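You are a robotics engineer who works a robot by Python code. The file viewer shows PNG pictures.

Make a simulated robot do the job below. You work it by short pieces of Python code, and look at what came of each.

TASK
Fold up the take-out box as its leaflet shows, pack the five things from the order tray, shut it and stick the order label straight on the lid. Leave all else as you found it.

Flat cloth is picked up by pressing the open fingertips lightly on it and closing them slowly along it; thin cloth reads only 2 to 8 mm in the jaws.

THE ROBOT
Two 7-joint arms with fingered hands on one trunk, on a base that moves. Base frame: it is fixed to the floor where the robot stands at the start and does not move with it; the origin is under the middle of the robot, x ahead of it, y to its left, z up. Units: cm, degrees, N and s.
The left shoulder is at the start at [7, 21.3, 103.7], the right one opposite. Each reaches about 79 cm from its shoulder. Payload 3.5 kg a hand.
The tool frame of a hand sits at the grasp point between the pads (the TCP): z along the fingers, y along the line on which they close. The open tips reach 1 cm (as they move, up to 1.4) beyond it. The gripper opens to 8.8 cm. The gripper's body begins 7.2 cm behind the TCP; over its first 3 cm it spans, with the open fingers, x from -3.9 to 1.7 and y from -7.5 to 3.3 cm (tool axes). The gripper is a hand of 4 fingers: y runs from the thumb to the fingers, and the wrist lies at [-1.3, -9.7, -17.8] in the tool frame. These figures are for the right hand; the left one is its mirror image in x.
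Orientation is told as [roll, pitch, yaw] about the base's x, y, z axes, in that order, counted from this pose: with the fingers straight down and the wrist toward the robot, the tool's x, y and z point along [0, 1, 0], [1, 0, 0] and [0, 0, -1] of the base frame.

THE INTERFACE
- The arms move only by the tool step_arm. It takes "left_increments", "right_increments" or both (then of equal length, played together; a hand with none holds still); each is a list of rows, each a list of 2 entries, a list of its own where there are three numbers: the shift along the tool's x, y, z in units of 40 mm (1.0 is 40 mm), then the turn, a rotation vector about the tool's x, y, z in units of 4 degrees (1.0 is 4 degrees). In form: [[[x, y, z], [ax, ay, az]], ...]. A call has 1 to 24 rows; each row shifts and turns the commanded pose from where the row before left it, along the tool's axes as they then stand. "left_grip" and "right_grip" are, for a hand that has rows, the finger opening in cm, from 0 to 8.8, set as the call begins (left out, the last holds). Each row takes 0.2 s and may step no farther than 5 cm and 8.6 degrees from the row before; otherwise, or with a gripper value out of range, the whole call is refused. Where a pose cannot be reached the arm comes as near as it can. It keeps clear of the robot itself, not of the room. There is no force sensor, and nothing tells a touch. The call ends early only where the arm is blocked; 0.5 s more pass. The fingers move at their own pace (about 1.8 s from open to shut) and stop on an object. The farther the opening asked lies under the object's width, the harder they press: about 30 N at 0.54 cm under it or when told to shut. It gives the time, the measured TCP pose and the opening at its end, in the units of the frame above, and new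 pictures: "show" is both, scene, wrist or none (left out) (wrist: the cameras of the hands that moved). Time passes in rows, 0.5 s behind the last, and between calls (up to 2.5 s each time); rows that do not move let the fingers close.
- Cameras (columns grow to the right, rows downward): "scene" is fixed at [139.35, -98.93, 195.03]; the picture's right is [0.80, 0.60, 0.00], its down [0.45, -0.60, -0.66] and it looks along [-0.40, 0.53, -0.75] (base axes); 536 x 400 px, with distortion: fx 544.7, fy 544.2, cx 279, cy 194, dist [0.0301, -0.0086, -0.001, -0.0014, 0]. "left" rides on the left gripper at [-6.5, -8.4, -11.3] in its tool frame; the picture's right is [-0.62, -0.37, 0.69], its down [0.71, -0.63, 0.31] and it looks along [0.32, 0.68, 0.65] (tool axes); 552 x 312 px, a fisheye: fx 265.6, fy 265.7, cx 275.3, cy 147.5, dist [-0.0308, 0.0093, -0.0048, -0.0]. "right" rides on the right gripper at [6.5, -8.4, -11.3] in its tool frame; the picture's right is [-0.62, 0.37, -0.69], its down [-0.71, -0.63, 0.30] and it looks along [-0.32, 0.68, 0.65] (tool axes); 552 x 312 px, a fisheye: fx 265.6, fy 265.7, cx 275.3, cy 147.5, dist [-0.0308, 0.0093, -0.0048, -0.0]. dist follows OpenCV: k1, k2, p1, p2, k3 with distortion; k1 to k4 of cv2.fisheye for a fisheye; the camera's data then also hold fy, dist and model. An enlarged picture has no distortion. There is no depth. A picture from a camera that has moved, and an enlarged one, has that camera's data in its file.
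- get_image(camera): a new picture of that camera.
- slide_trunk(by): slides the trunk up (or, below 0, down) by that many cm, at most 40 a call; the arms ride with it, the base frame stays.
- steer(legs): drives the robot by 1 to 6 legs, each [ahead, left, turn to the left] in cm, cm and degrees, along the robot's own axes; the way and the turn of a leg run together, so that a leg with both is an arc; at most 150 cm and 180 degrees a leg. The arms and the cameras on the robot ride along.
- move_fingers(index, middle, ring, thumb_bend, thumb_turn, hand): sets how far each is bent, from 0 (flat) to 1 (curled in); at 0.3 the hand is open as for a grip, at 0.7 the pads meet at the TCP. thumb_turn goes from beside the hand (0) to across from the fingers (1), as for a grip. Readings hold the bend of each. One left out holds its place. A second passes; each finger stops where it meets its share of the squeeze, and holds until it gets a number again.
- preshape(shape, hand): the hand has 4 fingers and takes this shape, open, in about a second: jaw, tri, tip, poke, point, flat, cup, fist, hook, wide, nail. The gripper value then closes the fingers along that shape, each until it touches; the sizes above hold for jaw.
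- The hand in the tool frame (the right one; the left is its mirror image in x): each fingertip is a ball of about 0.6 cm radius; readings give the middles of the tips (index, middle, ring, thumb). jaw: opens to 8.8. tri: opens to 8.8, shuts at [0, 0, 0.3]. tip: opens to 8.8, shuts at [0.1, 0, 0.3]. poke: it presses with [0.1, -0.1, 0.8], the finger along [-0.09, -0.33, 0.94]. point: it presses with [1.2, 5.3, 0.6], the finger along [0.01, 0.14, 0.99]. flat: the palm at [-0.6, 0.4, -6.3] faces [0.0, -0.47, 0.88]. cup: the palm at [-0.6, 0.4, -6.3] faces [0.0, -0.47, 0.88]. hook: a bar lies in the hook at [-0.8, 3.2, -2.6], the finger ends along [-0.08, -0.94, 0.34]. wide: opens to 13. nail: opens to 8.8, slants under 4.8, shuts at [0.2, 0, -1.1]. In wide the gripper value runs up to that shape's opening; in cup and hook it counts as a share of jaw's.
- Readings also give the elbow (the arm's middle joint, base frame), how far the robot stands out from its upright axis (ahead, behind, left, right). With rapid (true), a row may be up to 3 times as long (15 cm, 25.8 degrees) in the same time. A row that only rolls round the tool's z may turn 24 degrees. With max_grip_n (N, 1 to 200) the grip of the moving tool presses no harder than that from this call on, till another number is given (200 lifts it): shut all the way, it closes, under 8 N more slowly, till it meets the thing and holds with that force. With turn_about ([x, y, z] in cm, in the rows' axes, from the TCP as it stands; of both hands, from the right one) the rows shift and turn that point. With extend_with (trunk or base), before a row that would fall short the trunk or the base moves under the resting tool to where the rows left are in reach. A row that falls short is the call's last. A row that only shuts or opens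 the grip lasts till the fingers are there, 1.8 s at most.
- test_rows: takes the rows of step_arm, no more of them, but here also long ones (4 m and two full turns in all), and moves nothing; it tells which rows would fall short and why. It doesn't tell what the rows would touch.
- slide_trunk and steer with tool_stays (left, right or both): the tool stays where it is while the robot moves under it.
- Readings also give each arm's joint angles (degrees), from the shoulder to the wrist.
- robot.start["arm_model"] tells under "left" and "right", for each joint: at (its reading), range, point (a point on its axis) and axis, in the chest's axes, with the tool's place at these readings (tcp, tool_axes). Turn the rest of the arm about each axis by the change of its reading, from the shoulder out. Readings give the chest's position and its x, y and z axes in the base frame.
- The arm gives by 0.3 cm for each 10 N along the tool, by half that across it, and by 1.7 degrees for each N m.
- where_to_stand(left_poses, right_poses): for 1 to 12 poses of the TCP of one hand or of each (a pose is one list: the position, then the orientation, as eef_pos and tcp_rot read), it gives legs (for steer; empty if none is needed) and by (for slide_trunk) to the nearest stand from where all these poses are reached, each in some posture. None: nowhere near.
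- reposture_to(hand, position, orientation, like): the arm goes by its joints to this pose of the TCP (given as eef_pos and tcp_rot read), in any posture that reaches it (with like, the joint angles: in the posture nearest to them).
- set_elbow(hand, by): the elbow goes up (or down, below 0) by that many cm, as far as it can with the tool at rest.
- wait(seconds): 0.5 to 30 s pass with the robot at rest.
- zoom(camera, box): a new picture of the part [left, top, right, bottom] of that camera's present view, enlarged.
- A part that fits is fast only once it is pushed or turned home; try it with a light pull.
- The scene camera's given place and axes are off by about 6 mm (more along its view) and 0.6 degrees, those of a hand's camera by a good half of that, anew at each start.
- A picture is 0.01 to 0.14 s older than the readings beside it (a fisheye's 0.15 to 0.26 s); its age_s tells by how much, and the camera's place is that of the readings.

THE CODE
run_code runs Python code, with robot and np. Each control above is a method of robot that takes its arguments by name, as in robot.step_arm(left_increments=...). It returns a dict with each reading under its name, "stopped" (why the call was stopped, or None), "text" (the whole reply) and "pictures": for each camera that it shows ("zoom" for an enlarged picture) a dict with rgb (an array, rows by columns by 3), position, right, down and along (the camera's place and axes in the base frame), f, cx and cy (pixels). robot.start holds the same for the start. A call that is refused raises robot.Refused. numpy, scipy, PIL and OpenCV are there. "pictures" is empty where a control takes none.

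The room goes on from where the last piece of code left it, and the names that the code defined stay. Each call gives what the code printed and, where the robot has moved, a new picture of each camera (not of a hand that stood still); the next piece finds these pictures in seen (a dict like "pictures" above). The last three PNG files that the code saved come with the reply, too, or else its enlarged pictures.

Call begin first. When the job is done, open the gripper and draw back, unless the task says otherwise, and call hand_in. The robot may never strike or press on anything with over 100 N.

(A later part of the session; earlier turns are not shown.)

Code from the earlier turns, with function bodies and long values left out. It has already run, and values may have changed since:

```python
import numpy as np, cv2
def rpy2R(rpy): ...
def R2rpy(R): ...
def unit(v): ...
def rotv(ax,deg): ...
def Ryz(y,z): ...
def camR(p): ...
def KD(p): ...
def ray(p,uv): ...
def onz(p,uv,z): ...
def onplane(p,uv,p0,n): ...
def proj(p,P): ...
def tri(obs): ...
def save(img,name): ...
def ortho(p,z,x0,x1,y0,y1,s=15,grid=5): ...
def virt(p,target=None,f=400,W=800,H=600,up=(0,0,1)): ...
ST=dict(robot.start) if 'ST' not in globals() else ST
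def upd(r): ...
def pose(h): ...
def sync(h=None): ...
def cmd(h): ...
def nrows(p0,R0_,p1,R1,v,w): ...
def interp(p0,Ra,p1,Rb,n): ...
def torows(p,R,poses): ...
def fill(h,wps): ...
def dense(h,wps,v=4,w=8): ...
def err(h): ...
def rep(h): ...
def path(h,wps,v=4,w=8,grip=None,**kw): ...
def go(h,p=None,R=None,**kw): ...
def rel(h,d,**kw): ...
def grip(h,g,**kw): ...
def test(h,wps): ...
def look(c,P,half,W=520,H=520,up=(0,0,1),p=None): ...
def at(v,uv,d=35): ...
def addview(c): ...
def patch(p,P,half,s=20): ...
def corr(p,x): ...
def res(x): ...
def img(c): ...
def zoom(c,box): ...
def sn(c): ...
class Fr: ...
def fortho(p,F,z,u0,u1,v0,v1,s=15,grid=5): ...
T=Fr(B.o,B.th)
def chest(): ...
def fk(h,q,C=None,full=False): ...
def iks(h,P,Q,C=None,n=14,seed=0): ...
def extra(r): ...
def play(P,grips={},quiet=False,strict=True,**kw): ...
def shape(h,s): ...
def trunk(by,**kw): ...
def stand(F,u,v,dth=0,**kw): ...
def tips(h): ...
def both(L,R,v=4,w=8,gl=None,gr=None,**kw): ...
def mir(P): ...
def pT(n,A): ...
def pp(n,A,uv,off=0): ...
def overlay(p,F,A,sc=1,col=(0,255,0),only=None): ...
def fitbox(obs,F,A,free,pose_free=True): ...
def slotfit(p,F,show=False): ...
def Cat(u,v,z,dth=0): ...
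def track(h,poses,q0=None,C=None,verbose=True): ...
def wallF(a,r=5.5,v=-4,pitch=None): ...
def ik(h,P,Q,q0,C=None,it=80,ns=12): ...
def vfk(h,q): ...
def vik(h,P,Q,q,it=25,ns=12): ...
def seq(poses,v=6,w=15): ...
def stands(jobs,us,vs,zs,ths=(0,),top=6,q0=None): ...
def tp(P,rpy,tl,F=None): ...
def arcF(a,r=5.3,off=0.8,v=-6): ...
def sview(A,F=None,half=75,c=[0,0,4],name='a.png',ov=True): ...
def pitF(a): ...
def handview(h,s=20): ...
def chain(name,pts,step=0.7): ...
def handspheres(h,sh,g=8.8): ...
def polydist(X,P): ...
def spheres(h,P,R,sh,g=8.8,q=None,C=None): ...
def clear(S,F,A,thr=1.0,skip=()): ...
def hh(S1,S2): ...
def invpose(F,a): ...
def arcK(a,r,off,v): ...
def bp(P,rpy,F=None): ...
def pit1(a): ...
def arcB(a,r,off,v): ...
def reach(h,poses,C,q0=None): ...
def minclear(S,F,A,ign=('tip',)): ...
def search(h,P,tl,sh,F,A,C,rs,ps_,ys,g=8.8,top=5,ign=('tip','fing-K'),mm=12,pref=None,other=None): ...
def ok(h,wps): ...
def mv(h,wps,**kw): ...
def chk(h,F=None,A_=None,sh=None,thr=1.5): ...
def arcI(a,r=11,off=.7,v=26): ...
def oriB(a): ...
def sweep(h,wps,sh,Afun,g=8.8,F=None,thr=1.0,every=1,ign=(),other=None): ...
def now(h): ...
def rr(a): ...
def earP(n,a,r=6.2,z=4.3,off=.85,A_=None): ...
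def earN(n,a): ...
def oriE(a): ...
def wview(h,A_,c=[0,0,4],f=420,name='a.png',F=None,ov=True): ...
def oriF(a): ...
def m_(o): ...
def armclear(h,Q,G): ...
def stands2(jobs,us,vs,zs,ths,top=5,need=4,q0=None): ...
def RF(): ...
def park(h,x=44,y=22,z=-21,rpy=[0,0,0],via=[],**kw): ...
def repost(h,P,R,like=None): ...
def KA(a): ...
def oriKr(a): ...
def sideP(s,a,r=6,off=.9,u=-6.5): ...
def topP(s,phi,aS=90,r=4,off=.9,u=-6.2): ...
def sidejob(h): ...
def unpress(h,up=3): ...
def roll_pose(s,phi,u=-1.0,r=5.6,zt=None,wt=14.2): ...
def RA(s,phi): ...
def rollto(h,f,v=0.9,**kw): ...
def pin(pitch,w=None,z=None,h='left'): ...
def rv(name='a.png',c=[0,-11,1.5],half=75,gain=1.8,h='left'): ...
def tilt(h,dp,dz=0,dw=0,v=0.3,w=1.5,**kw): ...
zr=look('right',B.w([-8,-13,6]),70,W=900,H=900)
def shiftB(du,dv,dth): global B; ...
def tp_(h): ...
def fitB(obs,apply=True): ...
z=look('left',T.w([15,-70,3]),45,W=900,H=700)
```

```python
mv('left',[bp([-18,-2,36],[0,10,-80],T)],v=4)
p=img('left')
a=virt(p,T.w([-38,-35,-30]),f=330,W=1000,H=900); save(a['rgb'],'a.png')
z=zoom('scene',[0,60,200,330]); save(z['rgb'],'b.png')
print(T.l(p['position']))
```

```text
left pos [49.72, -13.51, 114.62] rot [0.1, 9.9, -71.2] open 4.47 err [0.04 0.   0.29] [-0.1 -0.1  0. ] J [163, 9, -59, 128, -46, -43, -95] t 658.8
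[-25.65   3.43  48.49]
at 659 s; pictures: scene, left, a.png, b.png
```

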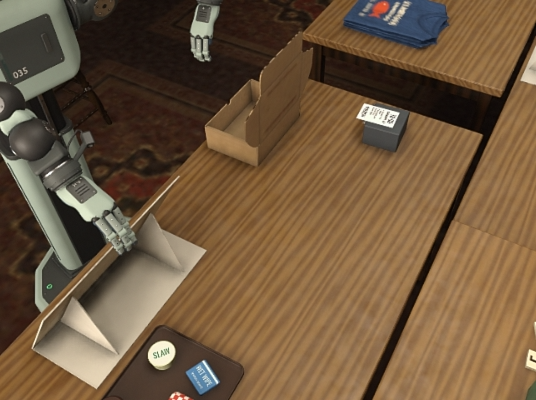

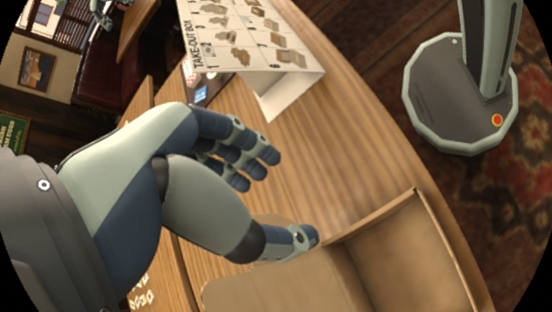

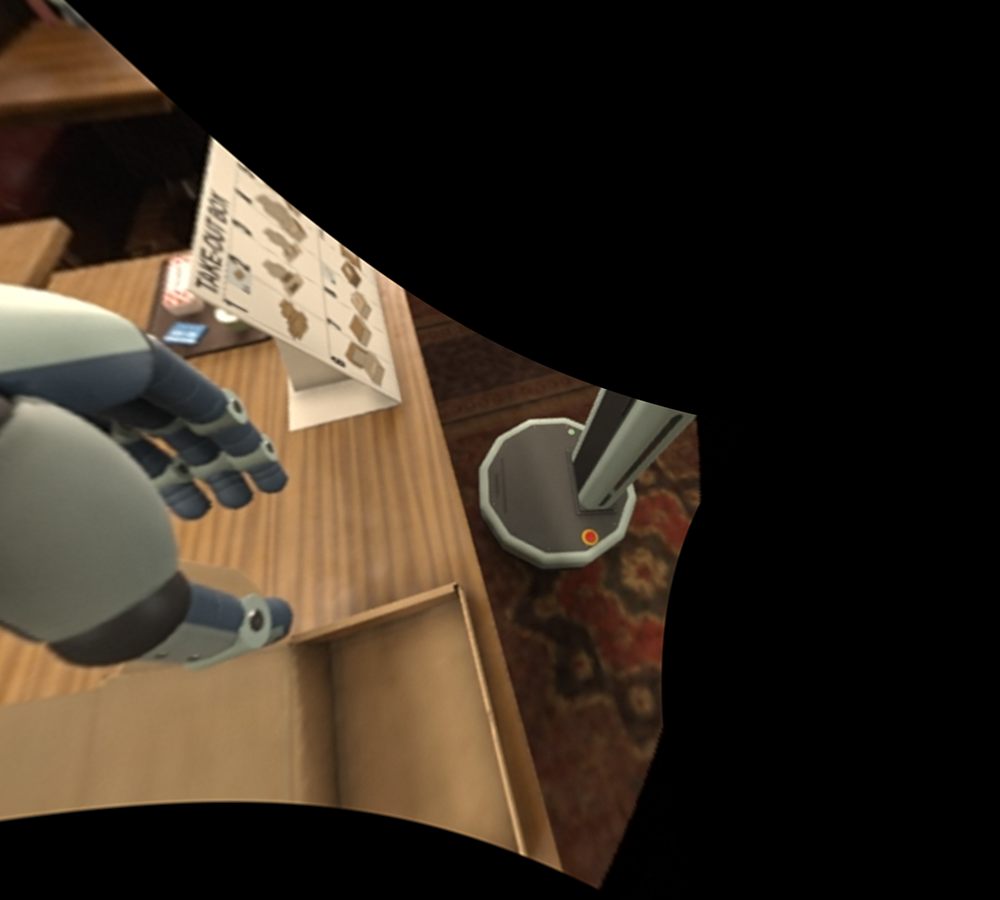

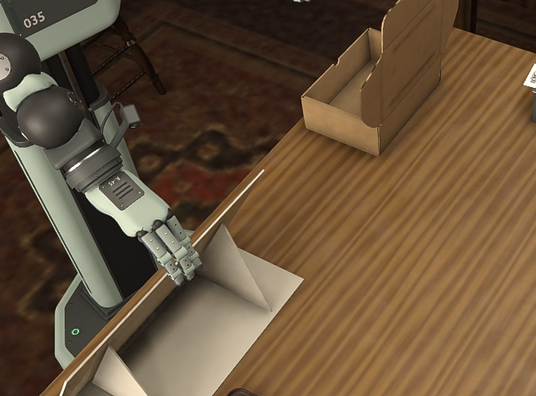

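```python
stand(T,-68,-30,dth=-15)
mv('left',[bp([-26,-14,30],[0,-12,-80],T)],v=4)
p=img('left')
a=virt(p,T.w([-25,-75,-40]),f=520,W=1000,H=900); save(a['rgb'],'a.png')
print(T.l(p['position']))
```

```text
[] None [3.85, -48.29, -6.3] [-68.59 -29.39]
left pos [43.4, -26.4, 108.18] rot [0.1, -11.9, -71.5] open 4.47 err [-0.2   0.19 -0.15] [ 0.1 -0.1 -0.2] J [146, 22, -42, 128, -60, -23, -92] t 662.7
[-34.59  -4.56  38.81]
at 663 s; pictures: scene, right, left, a.png
```

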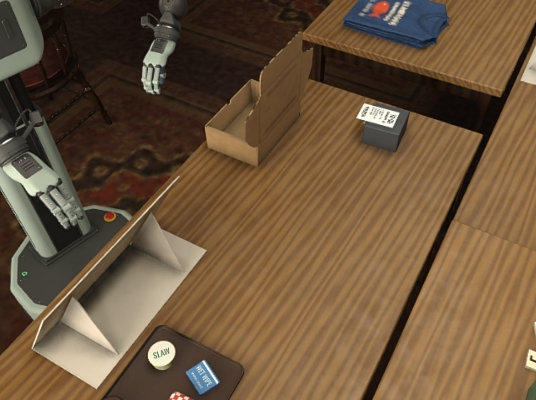

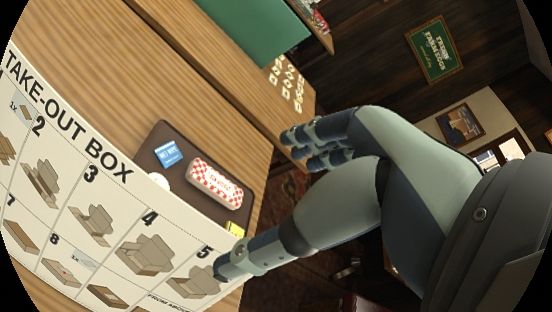

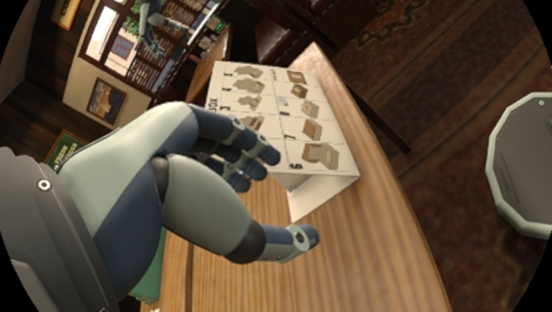

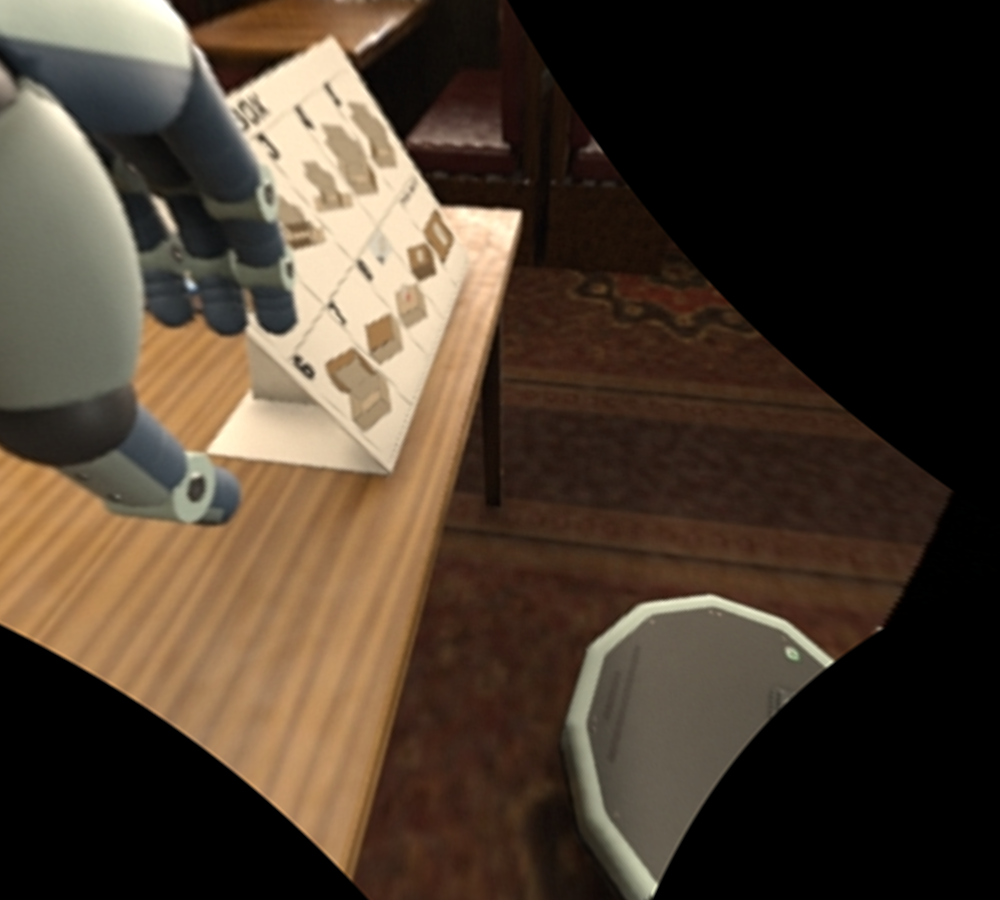

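```python
print('leg',T.l(onz(a,(494,505),0)),'corner',T.l(onz(a,(521,211),78.1)),'booth',T.l(onz(a,(600,268),0)),'leaf',T.l(onz(a,(390,472),78.2)),T.l(onz(a,(470,262),78.2)), 'leaftop',T.l(onz(a,(332,37),78.33+26.5)))
mv('left',[bp([-22,-10,36],[0,0,-65],T)],v=4)
stand(T,-44,-45,dth=-15)
print(T.l(pose('left')[0]),T.l(pose('right')[0]),T.l(ST['right_elbow']),chk('right',thr=8),chk('left',thr=8))
```

```text
leg [-21.46 -88.71 -78.33] corner [-25.93 -95.03  -0.23] booth [ -49.61 -222.93  -78.33] leaf [-19.65 -35.07  -0.13] [-20.29 -76.3   -0.13] leaftop [ -5.94 -74.98  26.5 ]
left pos [46.77, -21.87, 114.44] rot [-0.1, -0.1, -56.2] open 4.47 err [-0.17  0.16  0.11] [-0.1  0.   0. ] J [157, 11, -46, 123, -54, -26, -68] t 663.8
[] None [30.77, -60.62, -6.6] [-43.87 -45.67]
[  2.24 -25.58  35.93] [ 14.8 -77.5  39.6] [-23.73 -84.47  65.05] {} {}
at 667 s; pictures: scene, right, left
```

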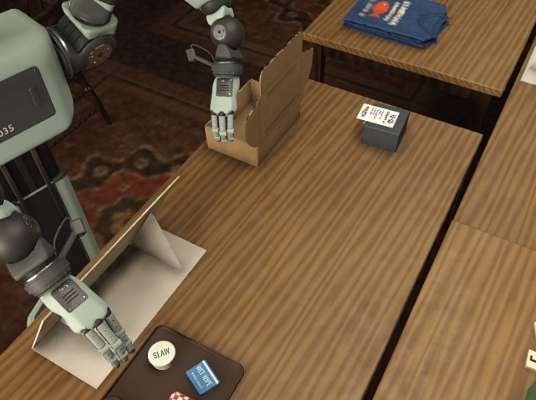

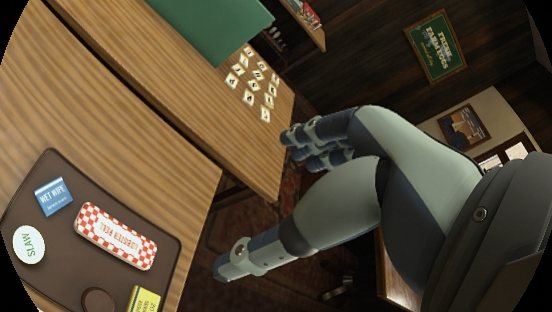

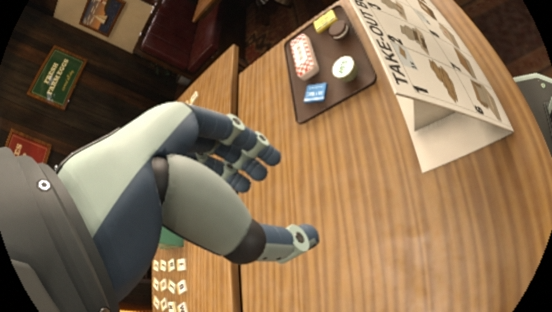

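```python
mv('right',[bp([6,-80,34],[0,18,-35],T)],v=3,w=5)
mv('left',[bp([8,-38,30],[0,0,-75],T)],v=3)
print(T.l(ST['right_elbow']),chk('right',thr=8),chk('left',thr=8))
zr=look('right',T.w([14,-72,2]),105,W=1100,H=1100,up=tuple(T.R[:,0])); save(zr['rgb'],'a.png')
zl=look('left',T.w([14,-72,2]),65,W=1100,H=900); save(zl['rgb'],'b.png')
print(T.l(zr['position']),T.l(zl['position']))
```

```text
right pos [85.17, -86.99, 112.59] rot [0.1, 17.9, -26.1] open 8.79 err [-0.12 -0.04  0.26] [ 0.  -0.1  0.1] J [126, 23, 50, 81, 64, -17, -15] t 669.2
left pos [80.74, -45.42, 108.32] rot [-0.1, -0.1, -65.9] open 4.47 err [-0.12 -0.29 -0.01] [-0.1  0.1  0.3] J [140, 5, -23, 109, -50, -15, -59] t 671.3
[-22.26 -83.23  64.08] {} {}
[  5.77 -71.97  47.52] [ -0.7  -31.85  41.03]
at 671 s; pictures: scene, right, left, a.png, b.png
```

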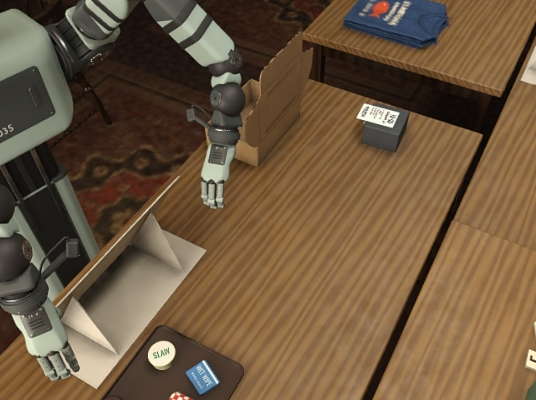

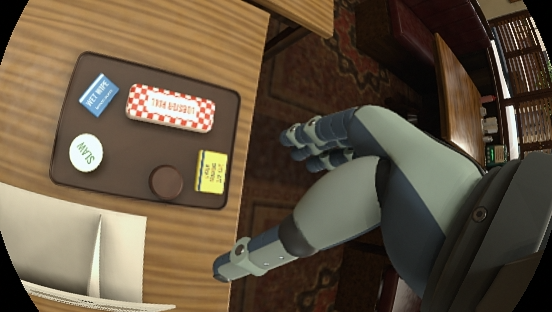

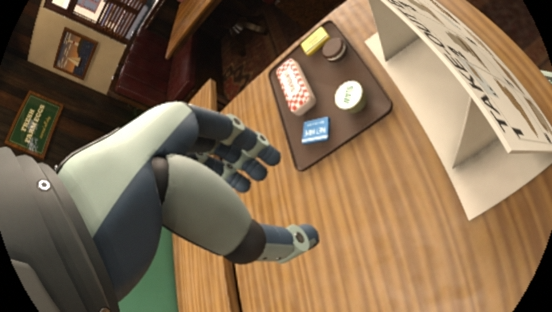

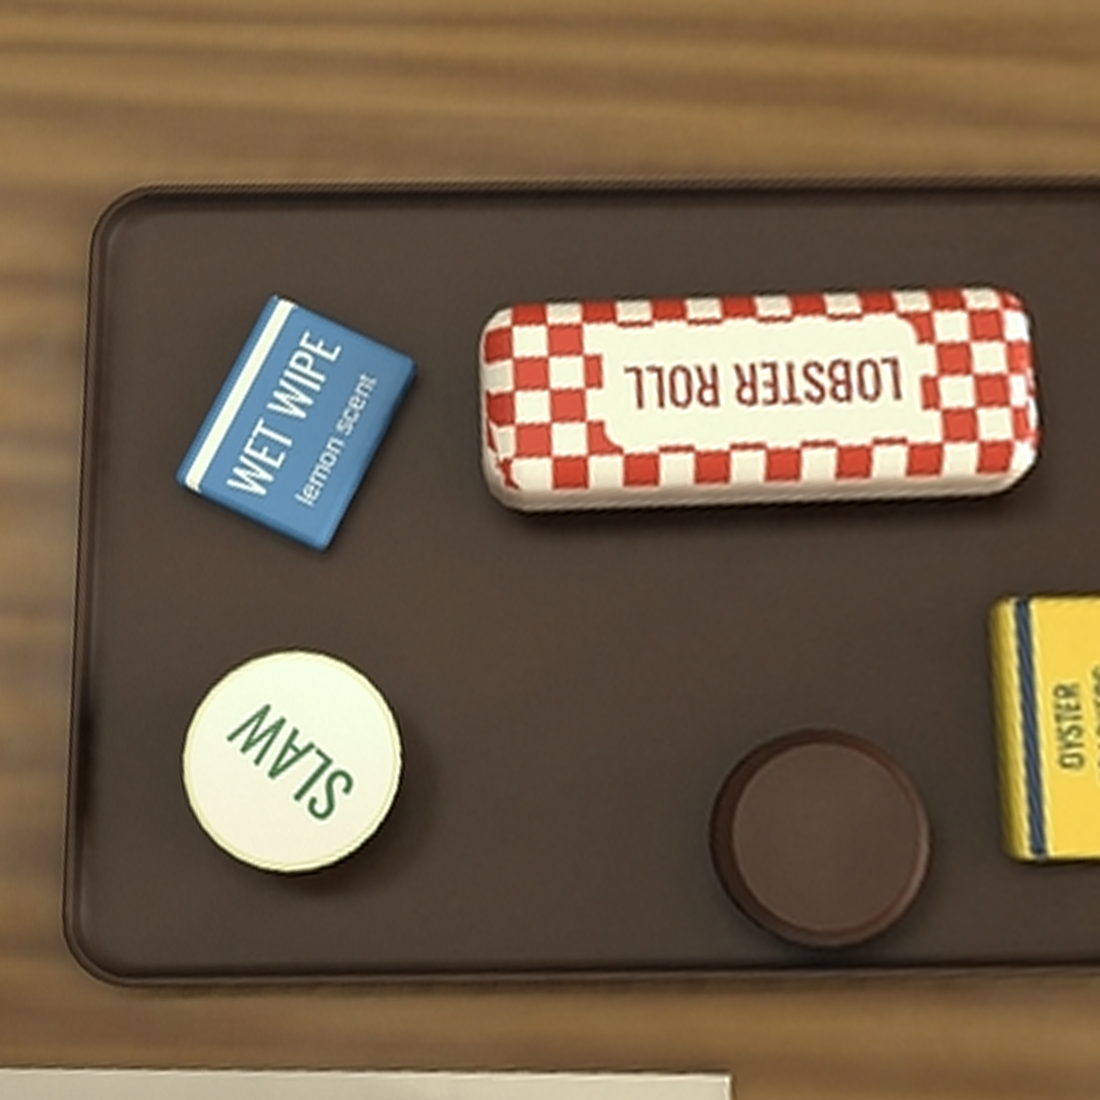

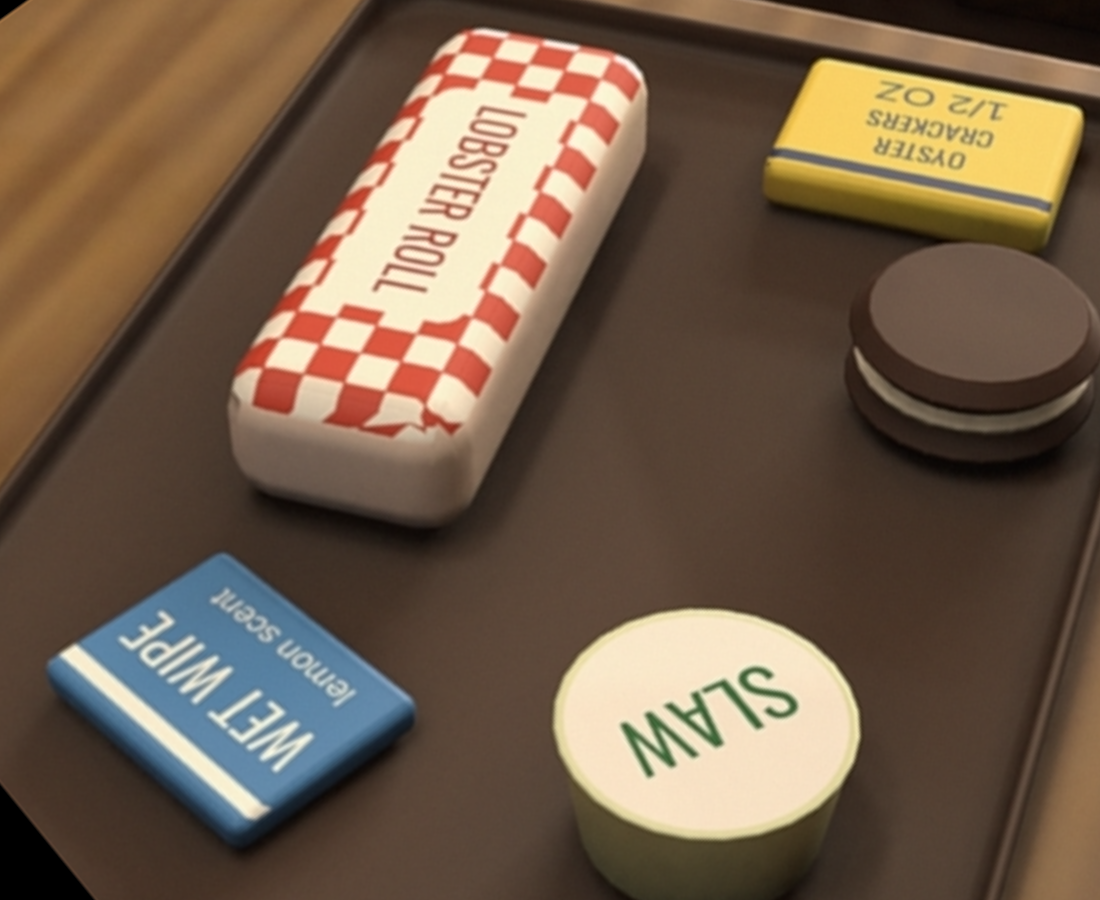

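```python
def tr(a,b): r=tri([(zr,a),(zl,b)]); return T.l(r[0]).round(2),r[1]
for n,a,b in [('wipe1',(281,298),(60,655)),('wipe2',(414,363),(225,556)),('wipe3',(325,545),(412,705)),('wipe4',(190,488),(262,815)),('slaw',(293,761),(707,722)),('pie',(828,838),(982,311)),('rollL',(898,358),(483,108)),('rollL2',(625,368),(375,287)),('cr1',(1022,600),(777,153)),('cr2',(1038,856),(1050,208))]:
    print(n,*tr(a,b))
zr2=look('right',T.w([9,-86,1]),50,W=900,H=900,up=tuple(T.R[:,0])); save(zr2['rgb'],'a.png')
zr3=zoom('right',[30,30,260,230])
im=fortho(zr3,T,1.0,-2,32,-96,-50,s=24,grid=5); save(im if isinstance(im,np.ndarray) else im['rgb'],'b.png')
```

```text
wipe1 [ 22.11 -63.75   0.6 ] [0.01, 0.01]
wipe2 [ 20.14 -67.83   0.42] [0.05, 0.05]
wipe3 [ 14.54 -65.24   0.33] [0.08, 0.08]
wipe4 [ 16.17 -61.2    0.65] [0.03, 0.03]
slaw [  8.   -64.85   2.74] [0.09, 0.09]
pie [  5.89 -79.71   2.36] [0.08, 0.08]
rollL [ 19.38 -81.95   3.44] [0.06, 0.06]
rollL2 [ 19.01 -74.12   3.67] [0.05, 0.05]
cr1 [ 12.7  -85.84   1.08] [0.02, 0.02]
cr2 [  5.4  -85.88   1.15] [0.1, 0.1]
at 671 s; pictures: a.png, b.png
```

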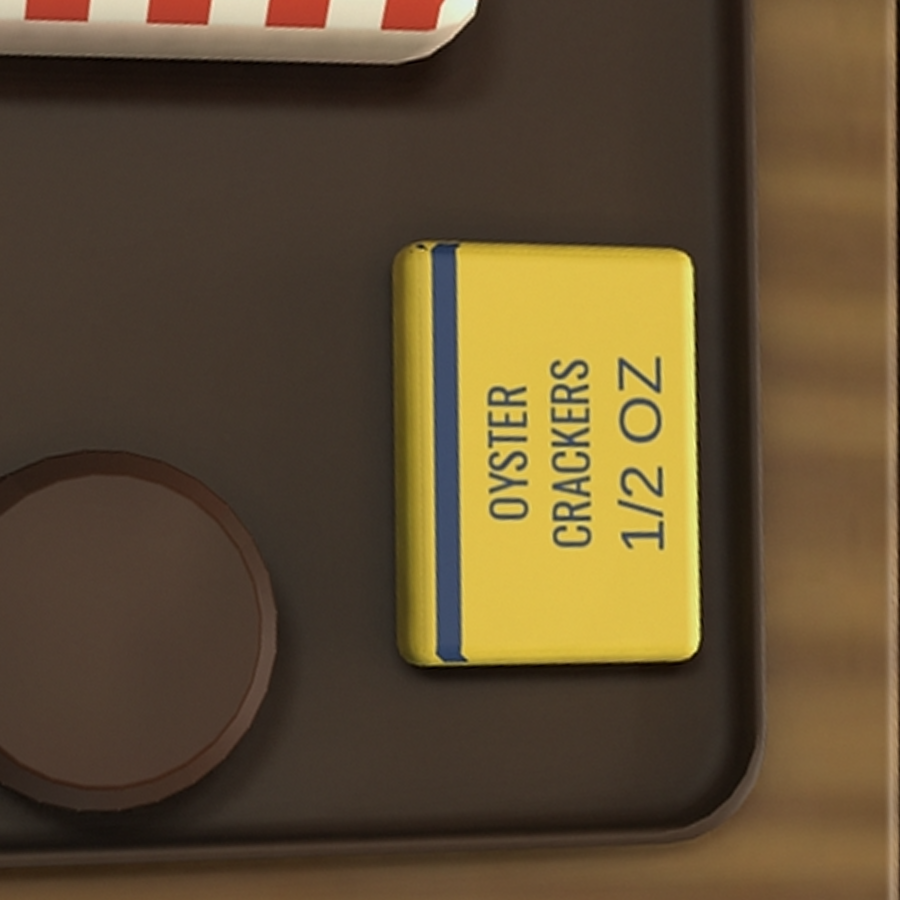

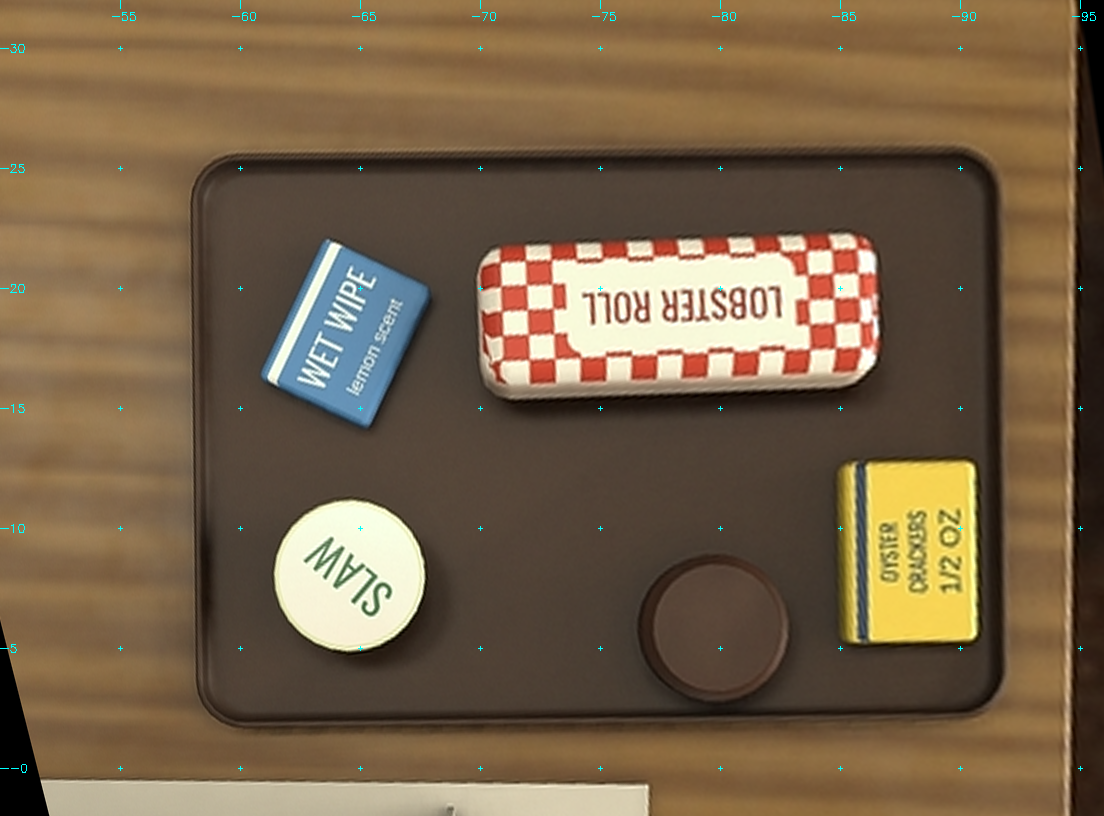

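```python
ITEMS=dict(slaw=[8.0,-64.8],pie=[5.9,-79.7],roll=[19.0,-78.0],crackers=[9.05,-88.0],wipe=[18.2,-64.4])
mv('right',[bp([-15,-92,38],[0,0,-50],T),bp([-38,-100,36],[0,-5,-80],T)],v=4,w=6)
p=img('right')
im=fortho(p,T,-78.33,-140,120,-260,-60,s=4,grid=20); save(im if isinstance(im,np.ndarray) else im['rgb'],'a.png')
print(ST['right_joint angles'])
```

```text
right hand would fall short: row 2 (row 2: joint 4 at its end (1 is at the shoulder); short by 15.9 cm and 20.0 degrees; the last pose is in reach with the trunk moved by -10.0 cm; with extend_with the robot looks for a place from which the rows are in reach)
Traceback (most recent call last):
  File "code162", line 2, in <module>
    mv('right',[bp([-15,-92,38],[0,0,-50],T),bp([-38,-100,36],[0,-5,-80],T)],v=4,w=6)
    ~~^^^^^^^^^^^^^^^^^^^^^^^^^^^^^^^^^^^^^^^^^^^^^^^^^^^^^^^^^^^^^^^^^^^^^^^^^^^^^^^
  File "code48", line 9, in mv
    if not ok(h,wps): raise RuntimeError('not in reach; nothing moved')
                      ^^^^^^^^^^^^^^^^^^^^^^^^^^^^^^^^^^^^^^^^^^^^^^^^^
RuntimeError: not in reach; nothing moved
at 671 s; pictures: scene
```

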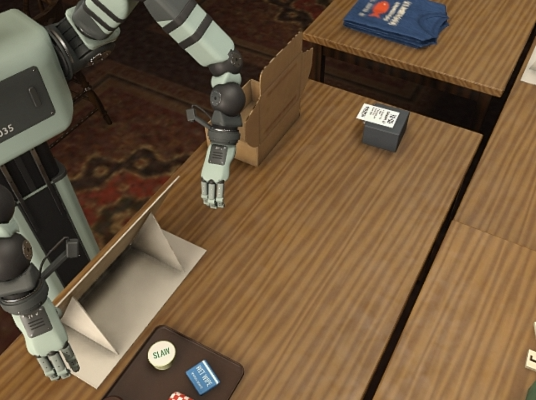

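```python
def RFw(P,rpy):
    x,y,hd=ST['robot x, y, heading']; F=Fr(np.array([x,y,ST['chest position'][2]]),hd); return (F.w(P),F.rot(rpy))
mv('right',[RFw([50,-20,-14],[0,0,0])],v=4,w=6)
mv('left',[RFw([50,20,-14],[0,0,0])],v=4,w=6)
print(T.l(pose('left')[0]),T.l(pose('right')[0]))
stand(T,-68,-50,dth=-15); stand(T,-68,-50,dth=-80)
def floor(name='a.png',box=(-140,120,-260,-40)):
    ims=[fortho(img(c),T,-78.33,*box,s=3,grid=20) for c in('left','right')]
    ims=[i if isinstance(i,np.ndarray) else np.array(i) for i in ims]; save(np.hstack(ims),name)
floor()
```

```text
right pos [77.87, -86.53, 113.9] rot [-0.1, -0.1, -6.6] open 8.79 err [-0.27 -0.29  0.13] [-0.1 -0.1 -0. ] J [137, 43, 51, 121, 59, 9, -17] t 672.8
left pos [82.67, -46.68, 114.1] rot [0.0, -0.1, -6.6] open 4.47 err [-0.07 -0.17  0.28] [-0.  -0.1 -0. ] J [157, -12, -9, 122, -14, 2, 5] t 675.9
[  9.55 -39.81  35.77] [ -1.1  -78.4   35.57]
[] None [6.9, -68.77, -6.6] [-68.7  -50.09]
[] None [7.56, -68.48, -71.5] [-68.   -49.91]
at 682 s; pictures: scene, right, left, a.png
```

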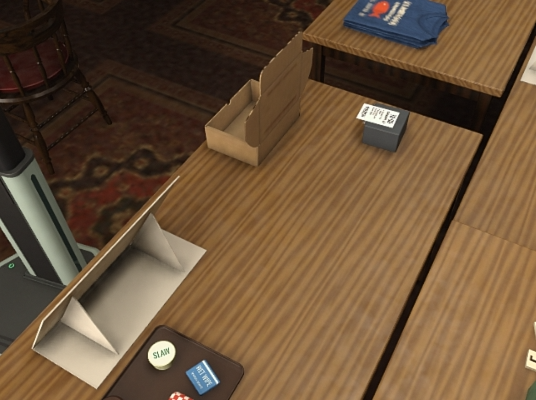

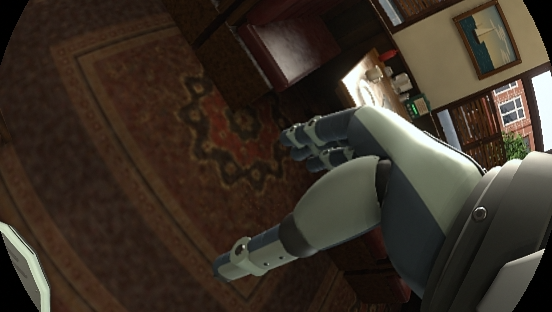

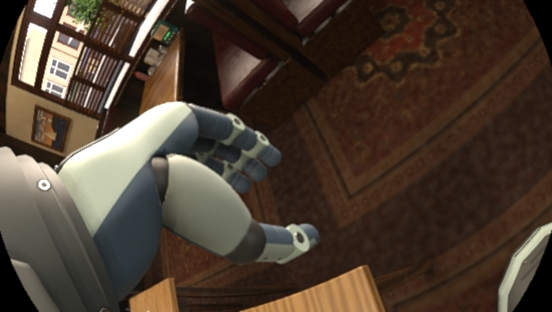

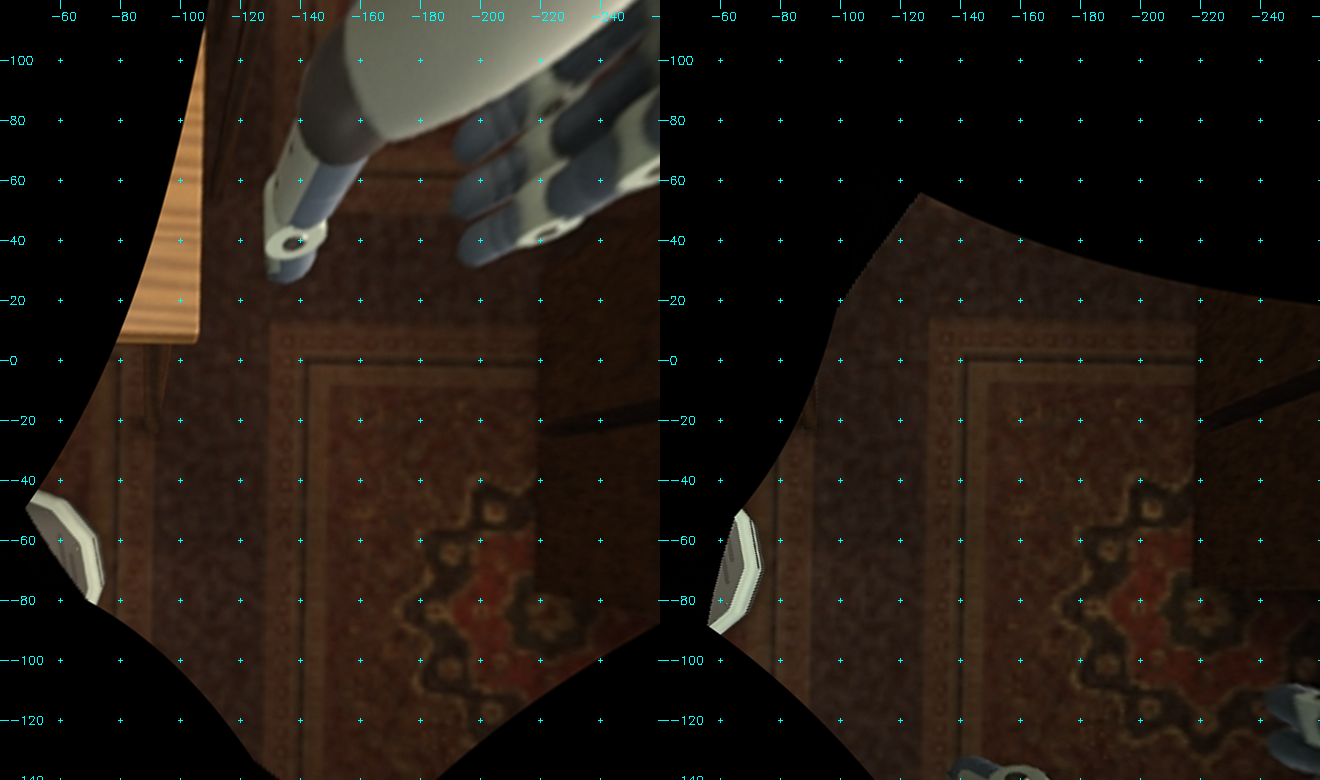

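```python
stand(T,-68,-135,dth=0)
stand(T,10,-145,dth=0)
floor(box=(-40,140,-240,-60))
```

```text
[] None [21.86, -152.82, 10.7] [ -66.72 -135.44]
[] None [100.59, -149.03, 9.8] [  11.66 -143.69]
at 697 s; pictures: scene, right, left, a.png
```

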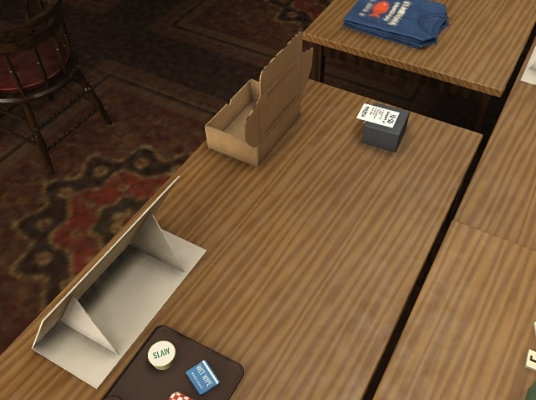

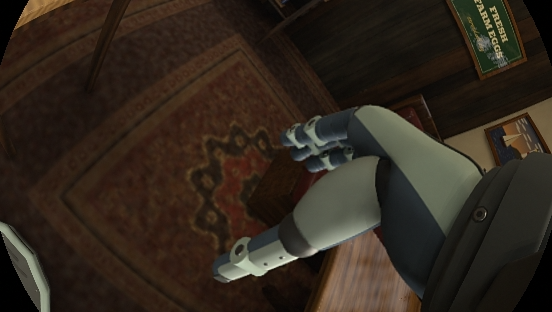

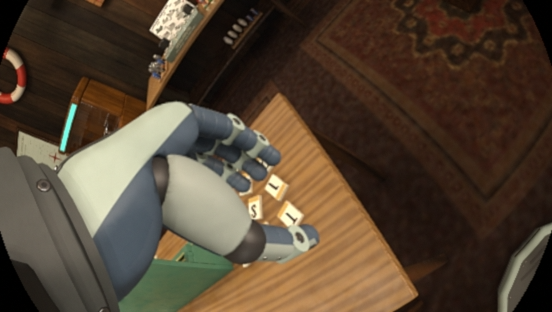

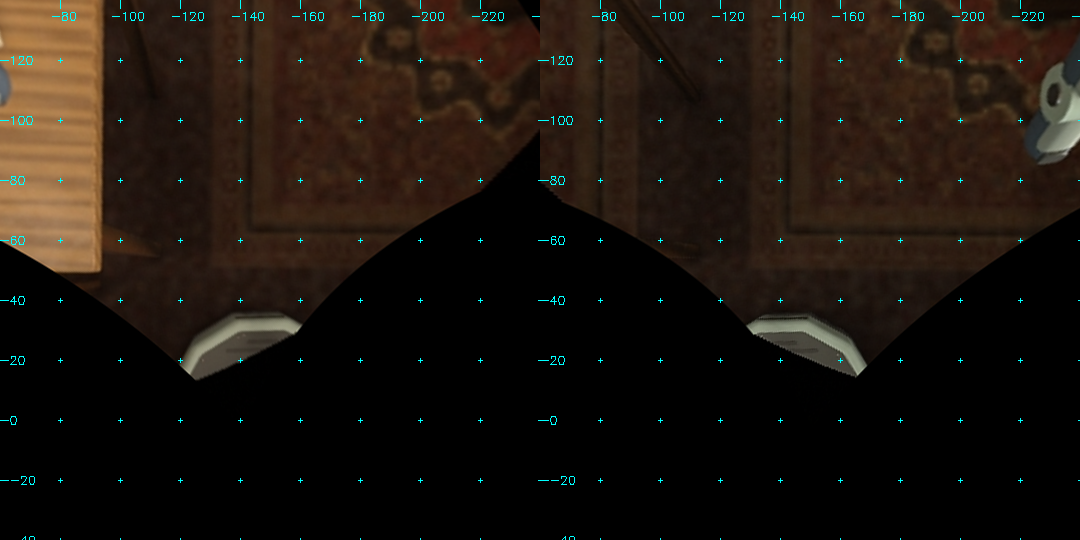

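```python
stand(T,11.7,-143.7,dth=90)
def up(ps,dz): return (ps[0]+np.array([0,0,dz]),ps[1])
Gc=bp([9.05,-88.5,0.9],[0,0,0],T); Gr=bp([19,-78,2.3],[0,0,181.8],T)
jobs={'left':[up(Gc,18),Gc],'right':[up(Gr,18),Gr]}
stands2(jobs,[5,10,15,20],[-145,-140,-135,-130,-125],[105,110,115,120],[80,90,100])
```

```text
[] None [100.88, -149.4, 97.0] [  11.89 -144.1 ]
[20.0, -135.0, 110.0, 100.0] margin 39 clr 7.0 | l 39 [130, 19, 42, 92, 8, -48, -89]->[107, 16, 39, 87, 6, -32, -102] | r 41 [128, 20, 34, 76, 3, -51, -79]->[107, 18, 32, 73, -1, -36, -89]
[20.0, -130.0, 120.0, 100.0] margin 38 clr 7.0 | l 38 [124, 21, 37, 106, 5, -30, -95]->[95, 16, 35, 89, 1, -20, -108] | r 42 [123, 23, 32, 93, 3, -32, -84]->[96, 19, 32, 77, -3, -23, -95]
[20.0, -130.0, 115.0, 100.0] margin 38 clr 7.0 | l 38 [129, 24, 41, 106, 10, -35, -92]->[102, 20, 38, 96, 6, -21, -107] | r 41 [129, 25, 36, 93, 8, -37, -83]->[103, 22, 35, 84, 2, -24, -94]
[10.0, -135.0, 105.0, 90.0] margin 37 clr 7.0 | l 37 [133, 23, 54, 96, 22, -42, -81]->[111, 22, 50, 97, 18, -23, -94] | r 37 [128, 16, 32, 63, -7, -67, -77]->[111, 14, 26, 67, -11, -50, -86]
[5.0, -130.0, 115.0, 90.0] margin 37 clr 7.0 | l 37 [121, 20, 58, 107, 22, -21, -80]->[96, 15, 51, 97, 16, -7, -97] | r 39 [131, 23, 19, 86, -12, -51, -86]->[105, 20, 19, 76, -16, -38, -96]
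at 701 s; pictures: scene, right, left
```

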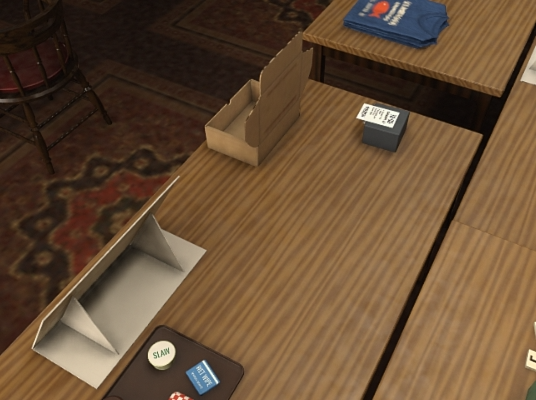

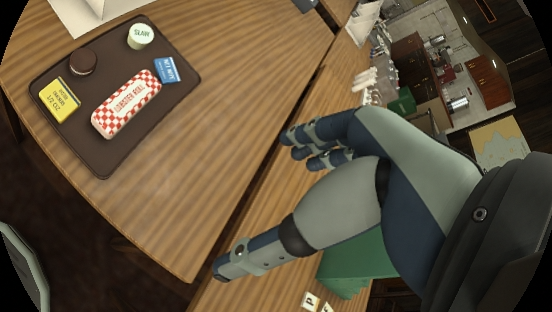

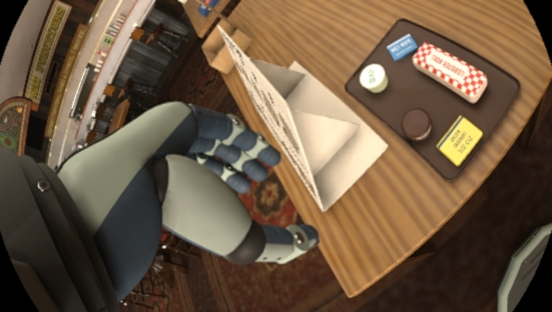

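```python
both([bp([6,-92,28],[0,0,50],T)],[bp([32,-88,28],[0,0,130],T)],v=3,w=5)
stand(T,17,-134,dth=96,tool_stays='both')
trunk(-10,tool_stays='both')
print(T.l(pose('left')[0]),T.l(pose('right')[0]),chk('left',thr=8))
zr=look('right',T.w([12,-78,1]),90,W=1100,H=1000); save(zr['rgb'],'a.png')
zl=look('left',T.w([12,-78,1]),100,W=1100,H=1000); save(zl['rgb'],'b.png')
print(T.l(zr['position']),T.l(zl['position']))
```

```text
left pos [87.06, -98.69, 106.32] rot [0.0, 0.2, 58.7] open 4.47 err [-0.05  0.12 -0.01] [-0.2  0.1 -0.1] J [140, -10, 0, 109, -24, 4, -24] t 704.3
right pos [112.05, -90.58, 106.5] rot [0.1, 0.2, 138.4] open 8.79 err [-0.15  0.31  0.17] [-0.2 -0.1 -0.4] J [120, 42, 46, 96, 28, -11, -72] t 704.3
[] None [104.55, -139.22, 104.6] [  17.07 -134.6 ]
[] None [104.24, -138.72, 117.83]
[  6.01 -91.84  28.02] [ 31.88 -87.7   28.13] {}
[ 32.58 -98.59  39.43] [   5.57 -102.35   39.02]
at 711 s; pictures: scene, right, left, a.png, b.png
```

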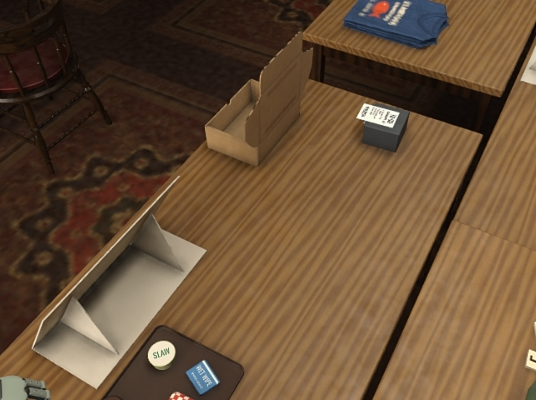

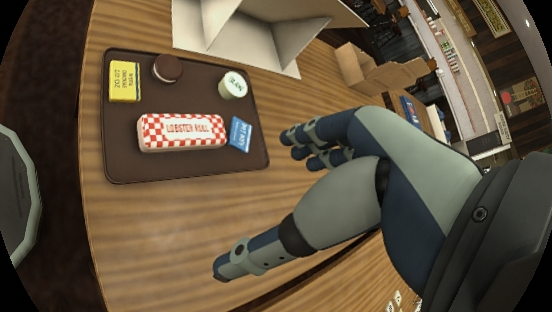

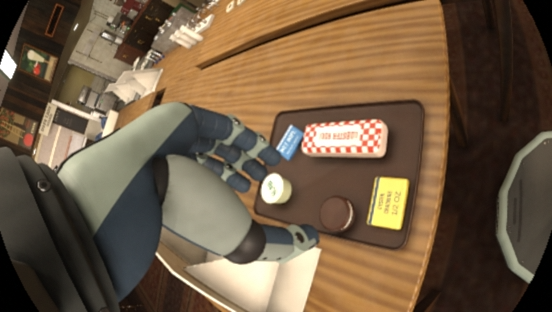

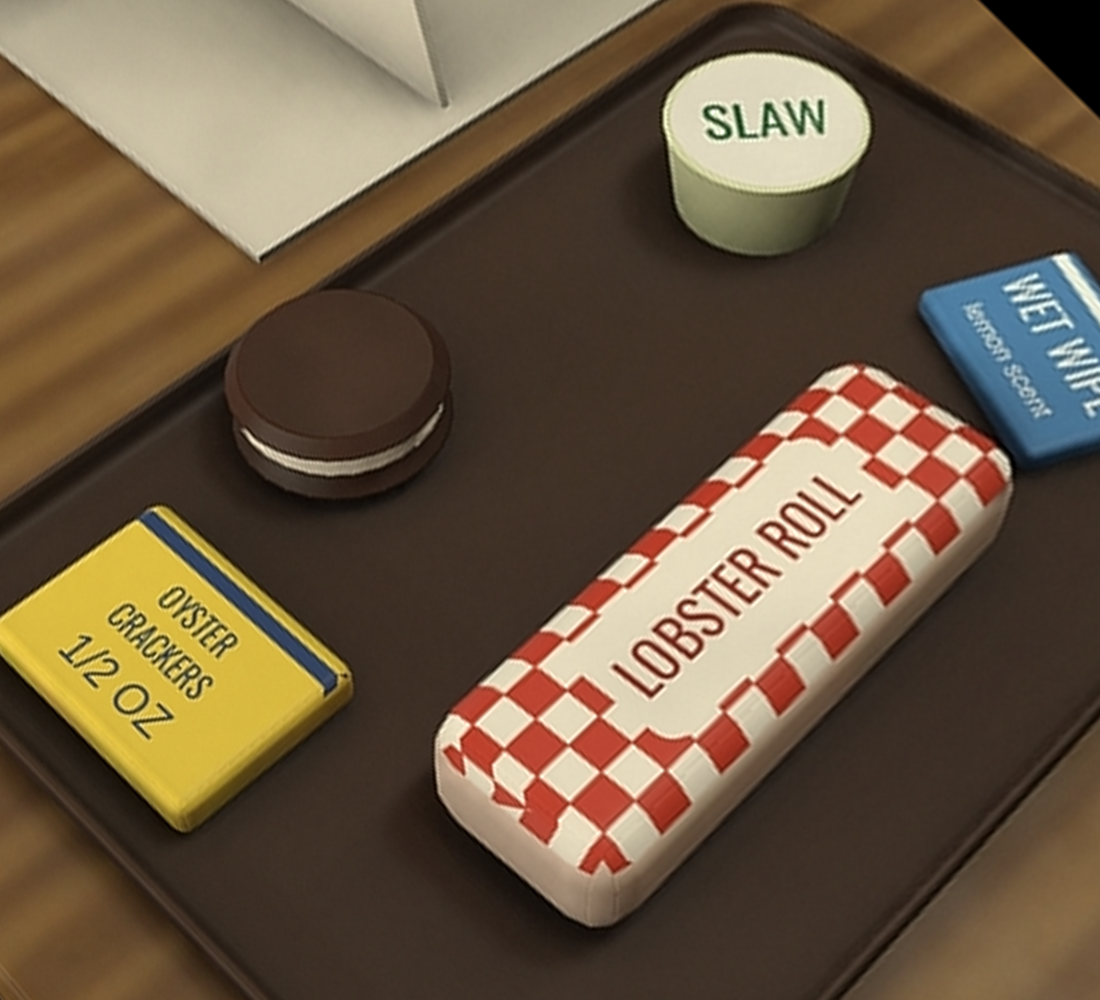

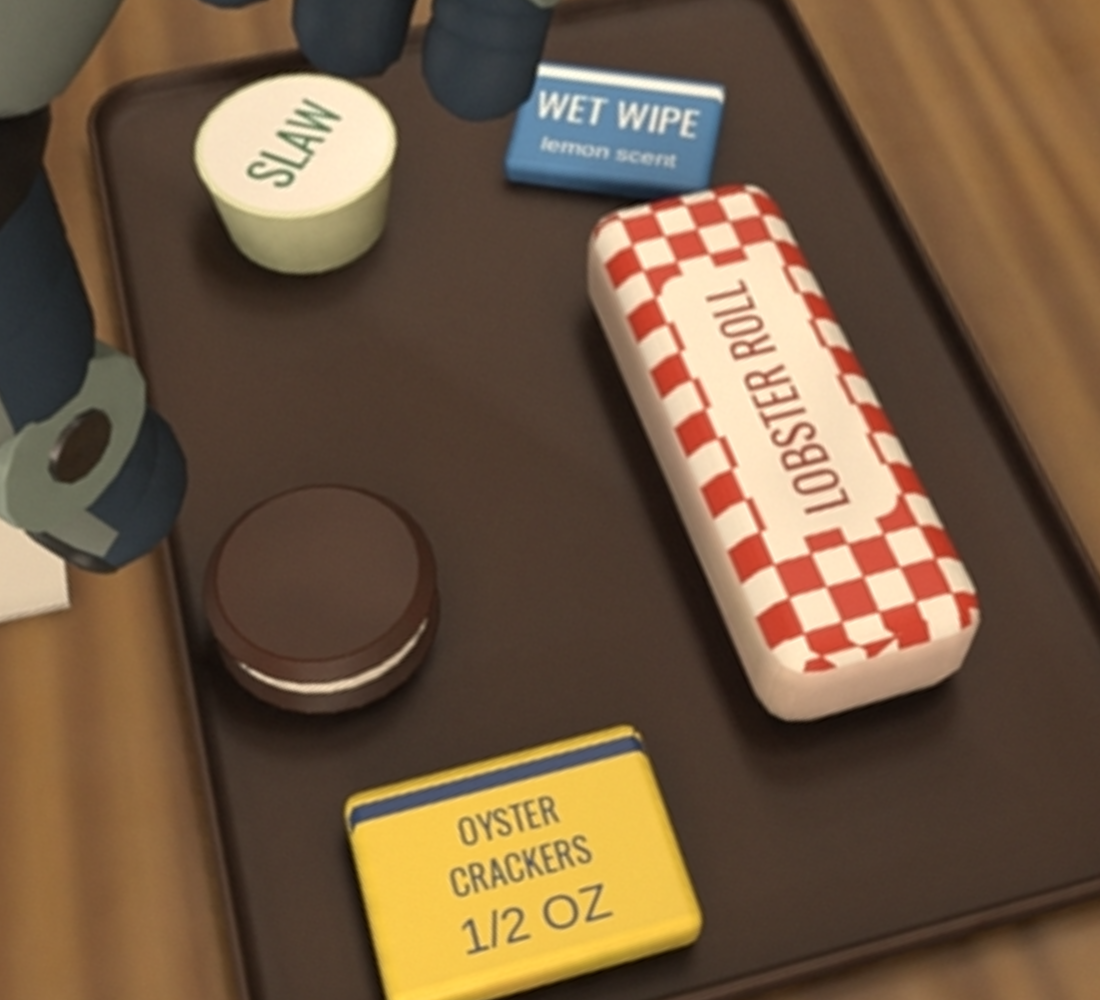

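```python
for n,a,b in [('leafcorner',(259,258),(68,605)),('slaw',(767,121),(296,145)),('pie',(336,361),(318,572)),('rollL',(643,697),(848,502)),('rollL2',(862,495),(746,281)),('cr1',(330,689),(640,742)),('cr2',(146,516),(351,816)),('crZ',(152,737),(612,914)),('wipeW',(1003,283),(538,116)),('wipet',(1040,418),(676,168))]:
    print(n,*tr(a,b))
```

```text
leafcorner [ -1.24 -77.    -0.44] [0.04, 0.04]
slaw [  7.59 -64.64   2.67] [0.03, 0.03]
pie [  5.5  -79.49   2.38] [0.01, 0.01]
rollL [ 18.78 -81.8    3.72] [0.07, 0.07]
rollL2 [ 18.64 -74.04   3.66] [0.03, 0.03]
cr1 [ 12.31 -85.68   1.11] [0.1, 0.1]
cr2 [  5.02 -85.66   1.01] [0.03, 0.03]
crZ [ 10.42 -89.63   1.17] [0.0, 0.0]
wipeW [ 15.49 -63.22   0.64] [0.05, 0.05]
wipet [ 19.16 -66.45   0.5 ] [0.05, 0.05]
at 711 s; pictures: none, as the robot has not moved
```

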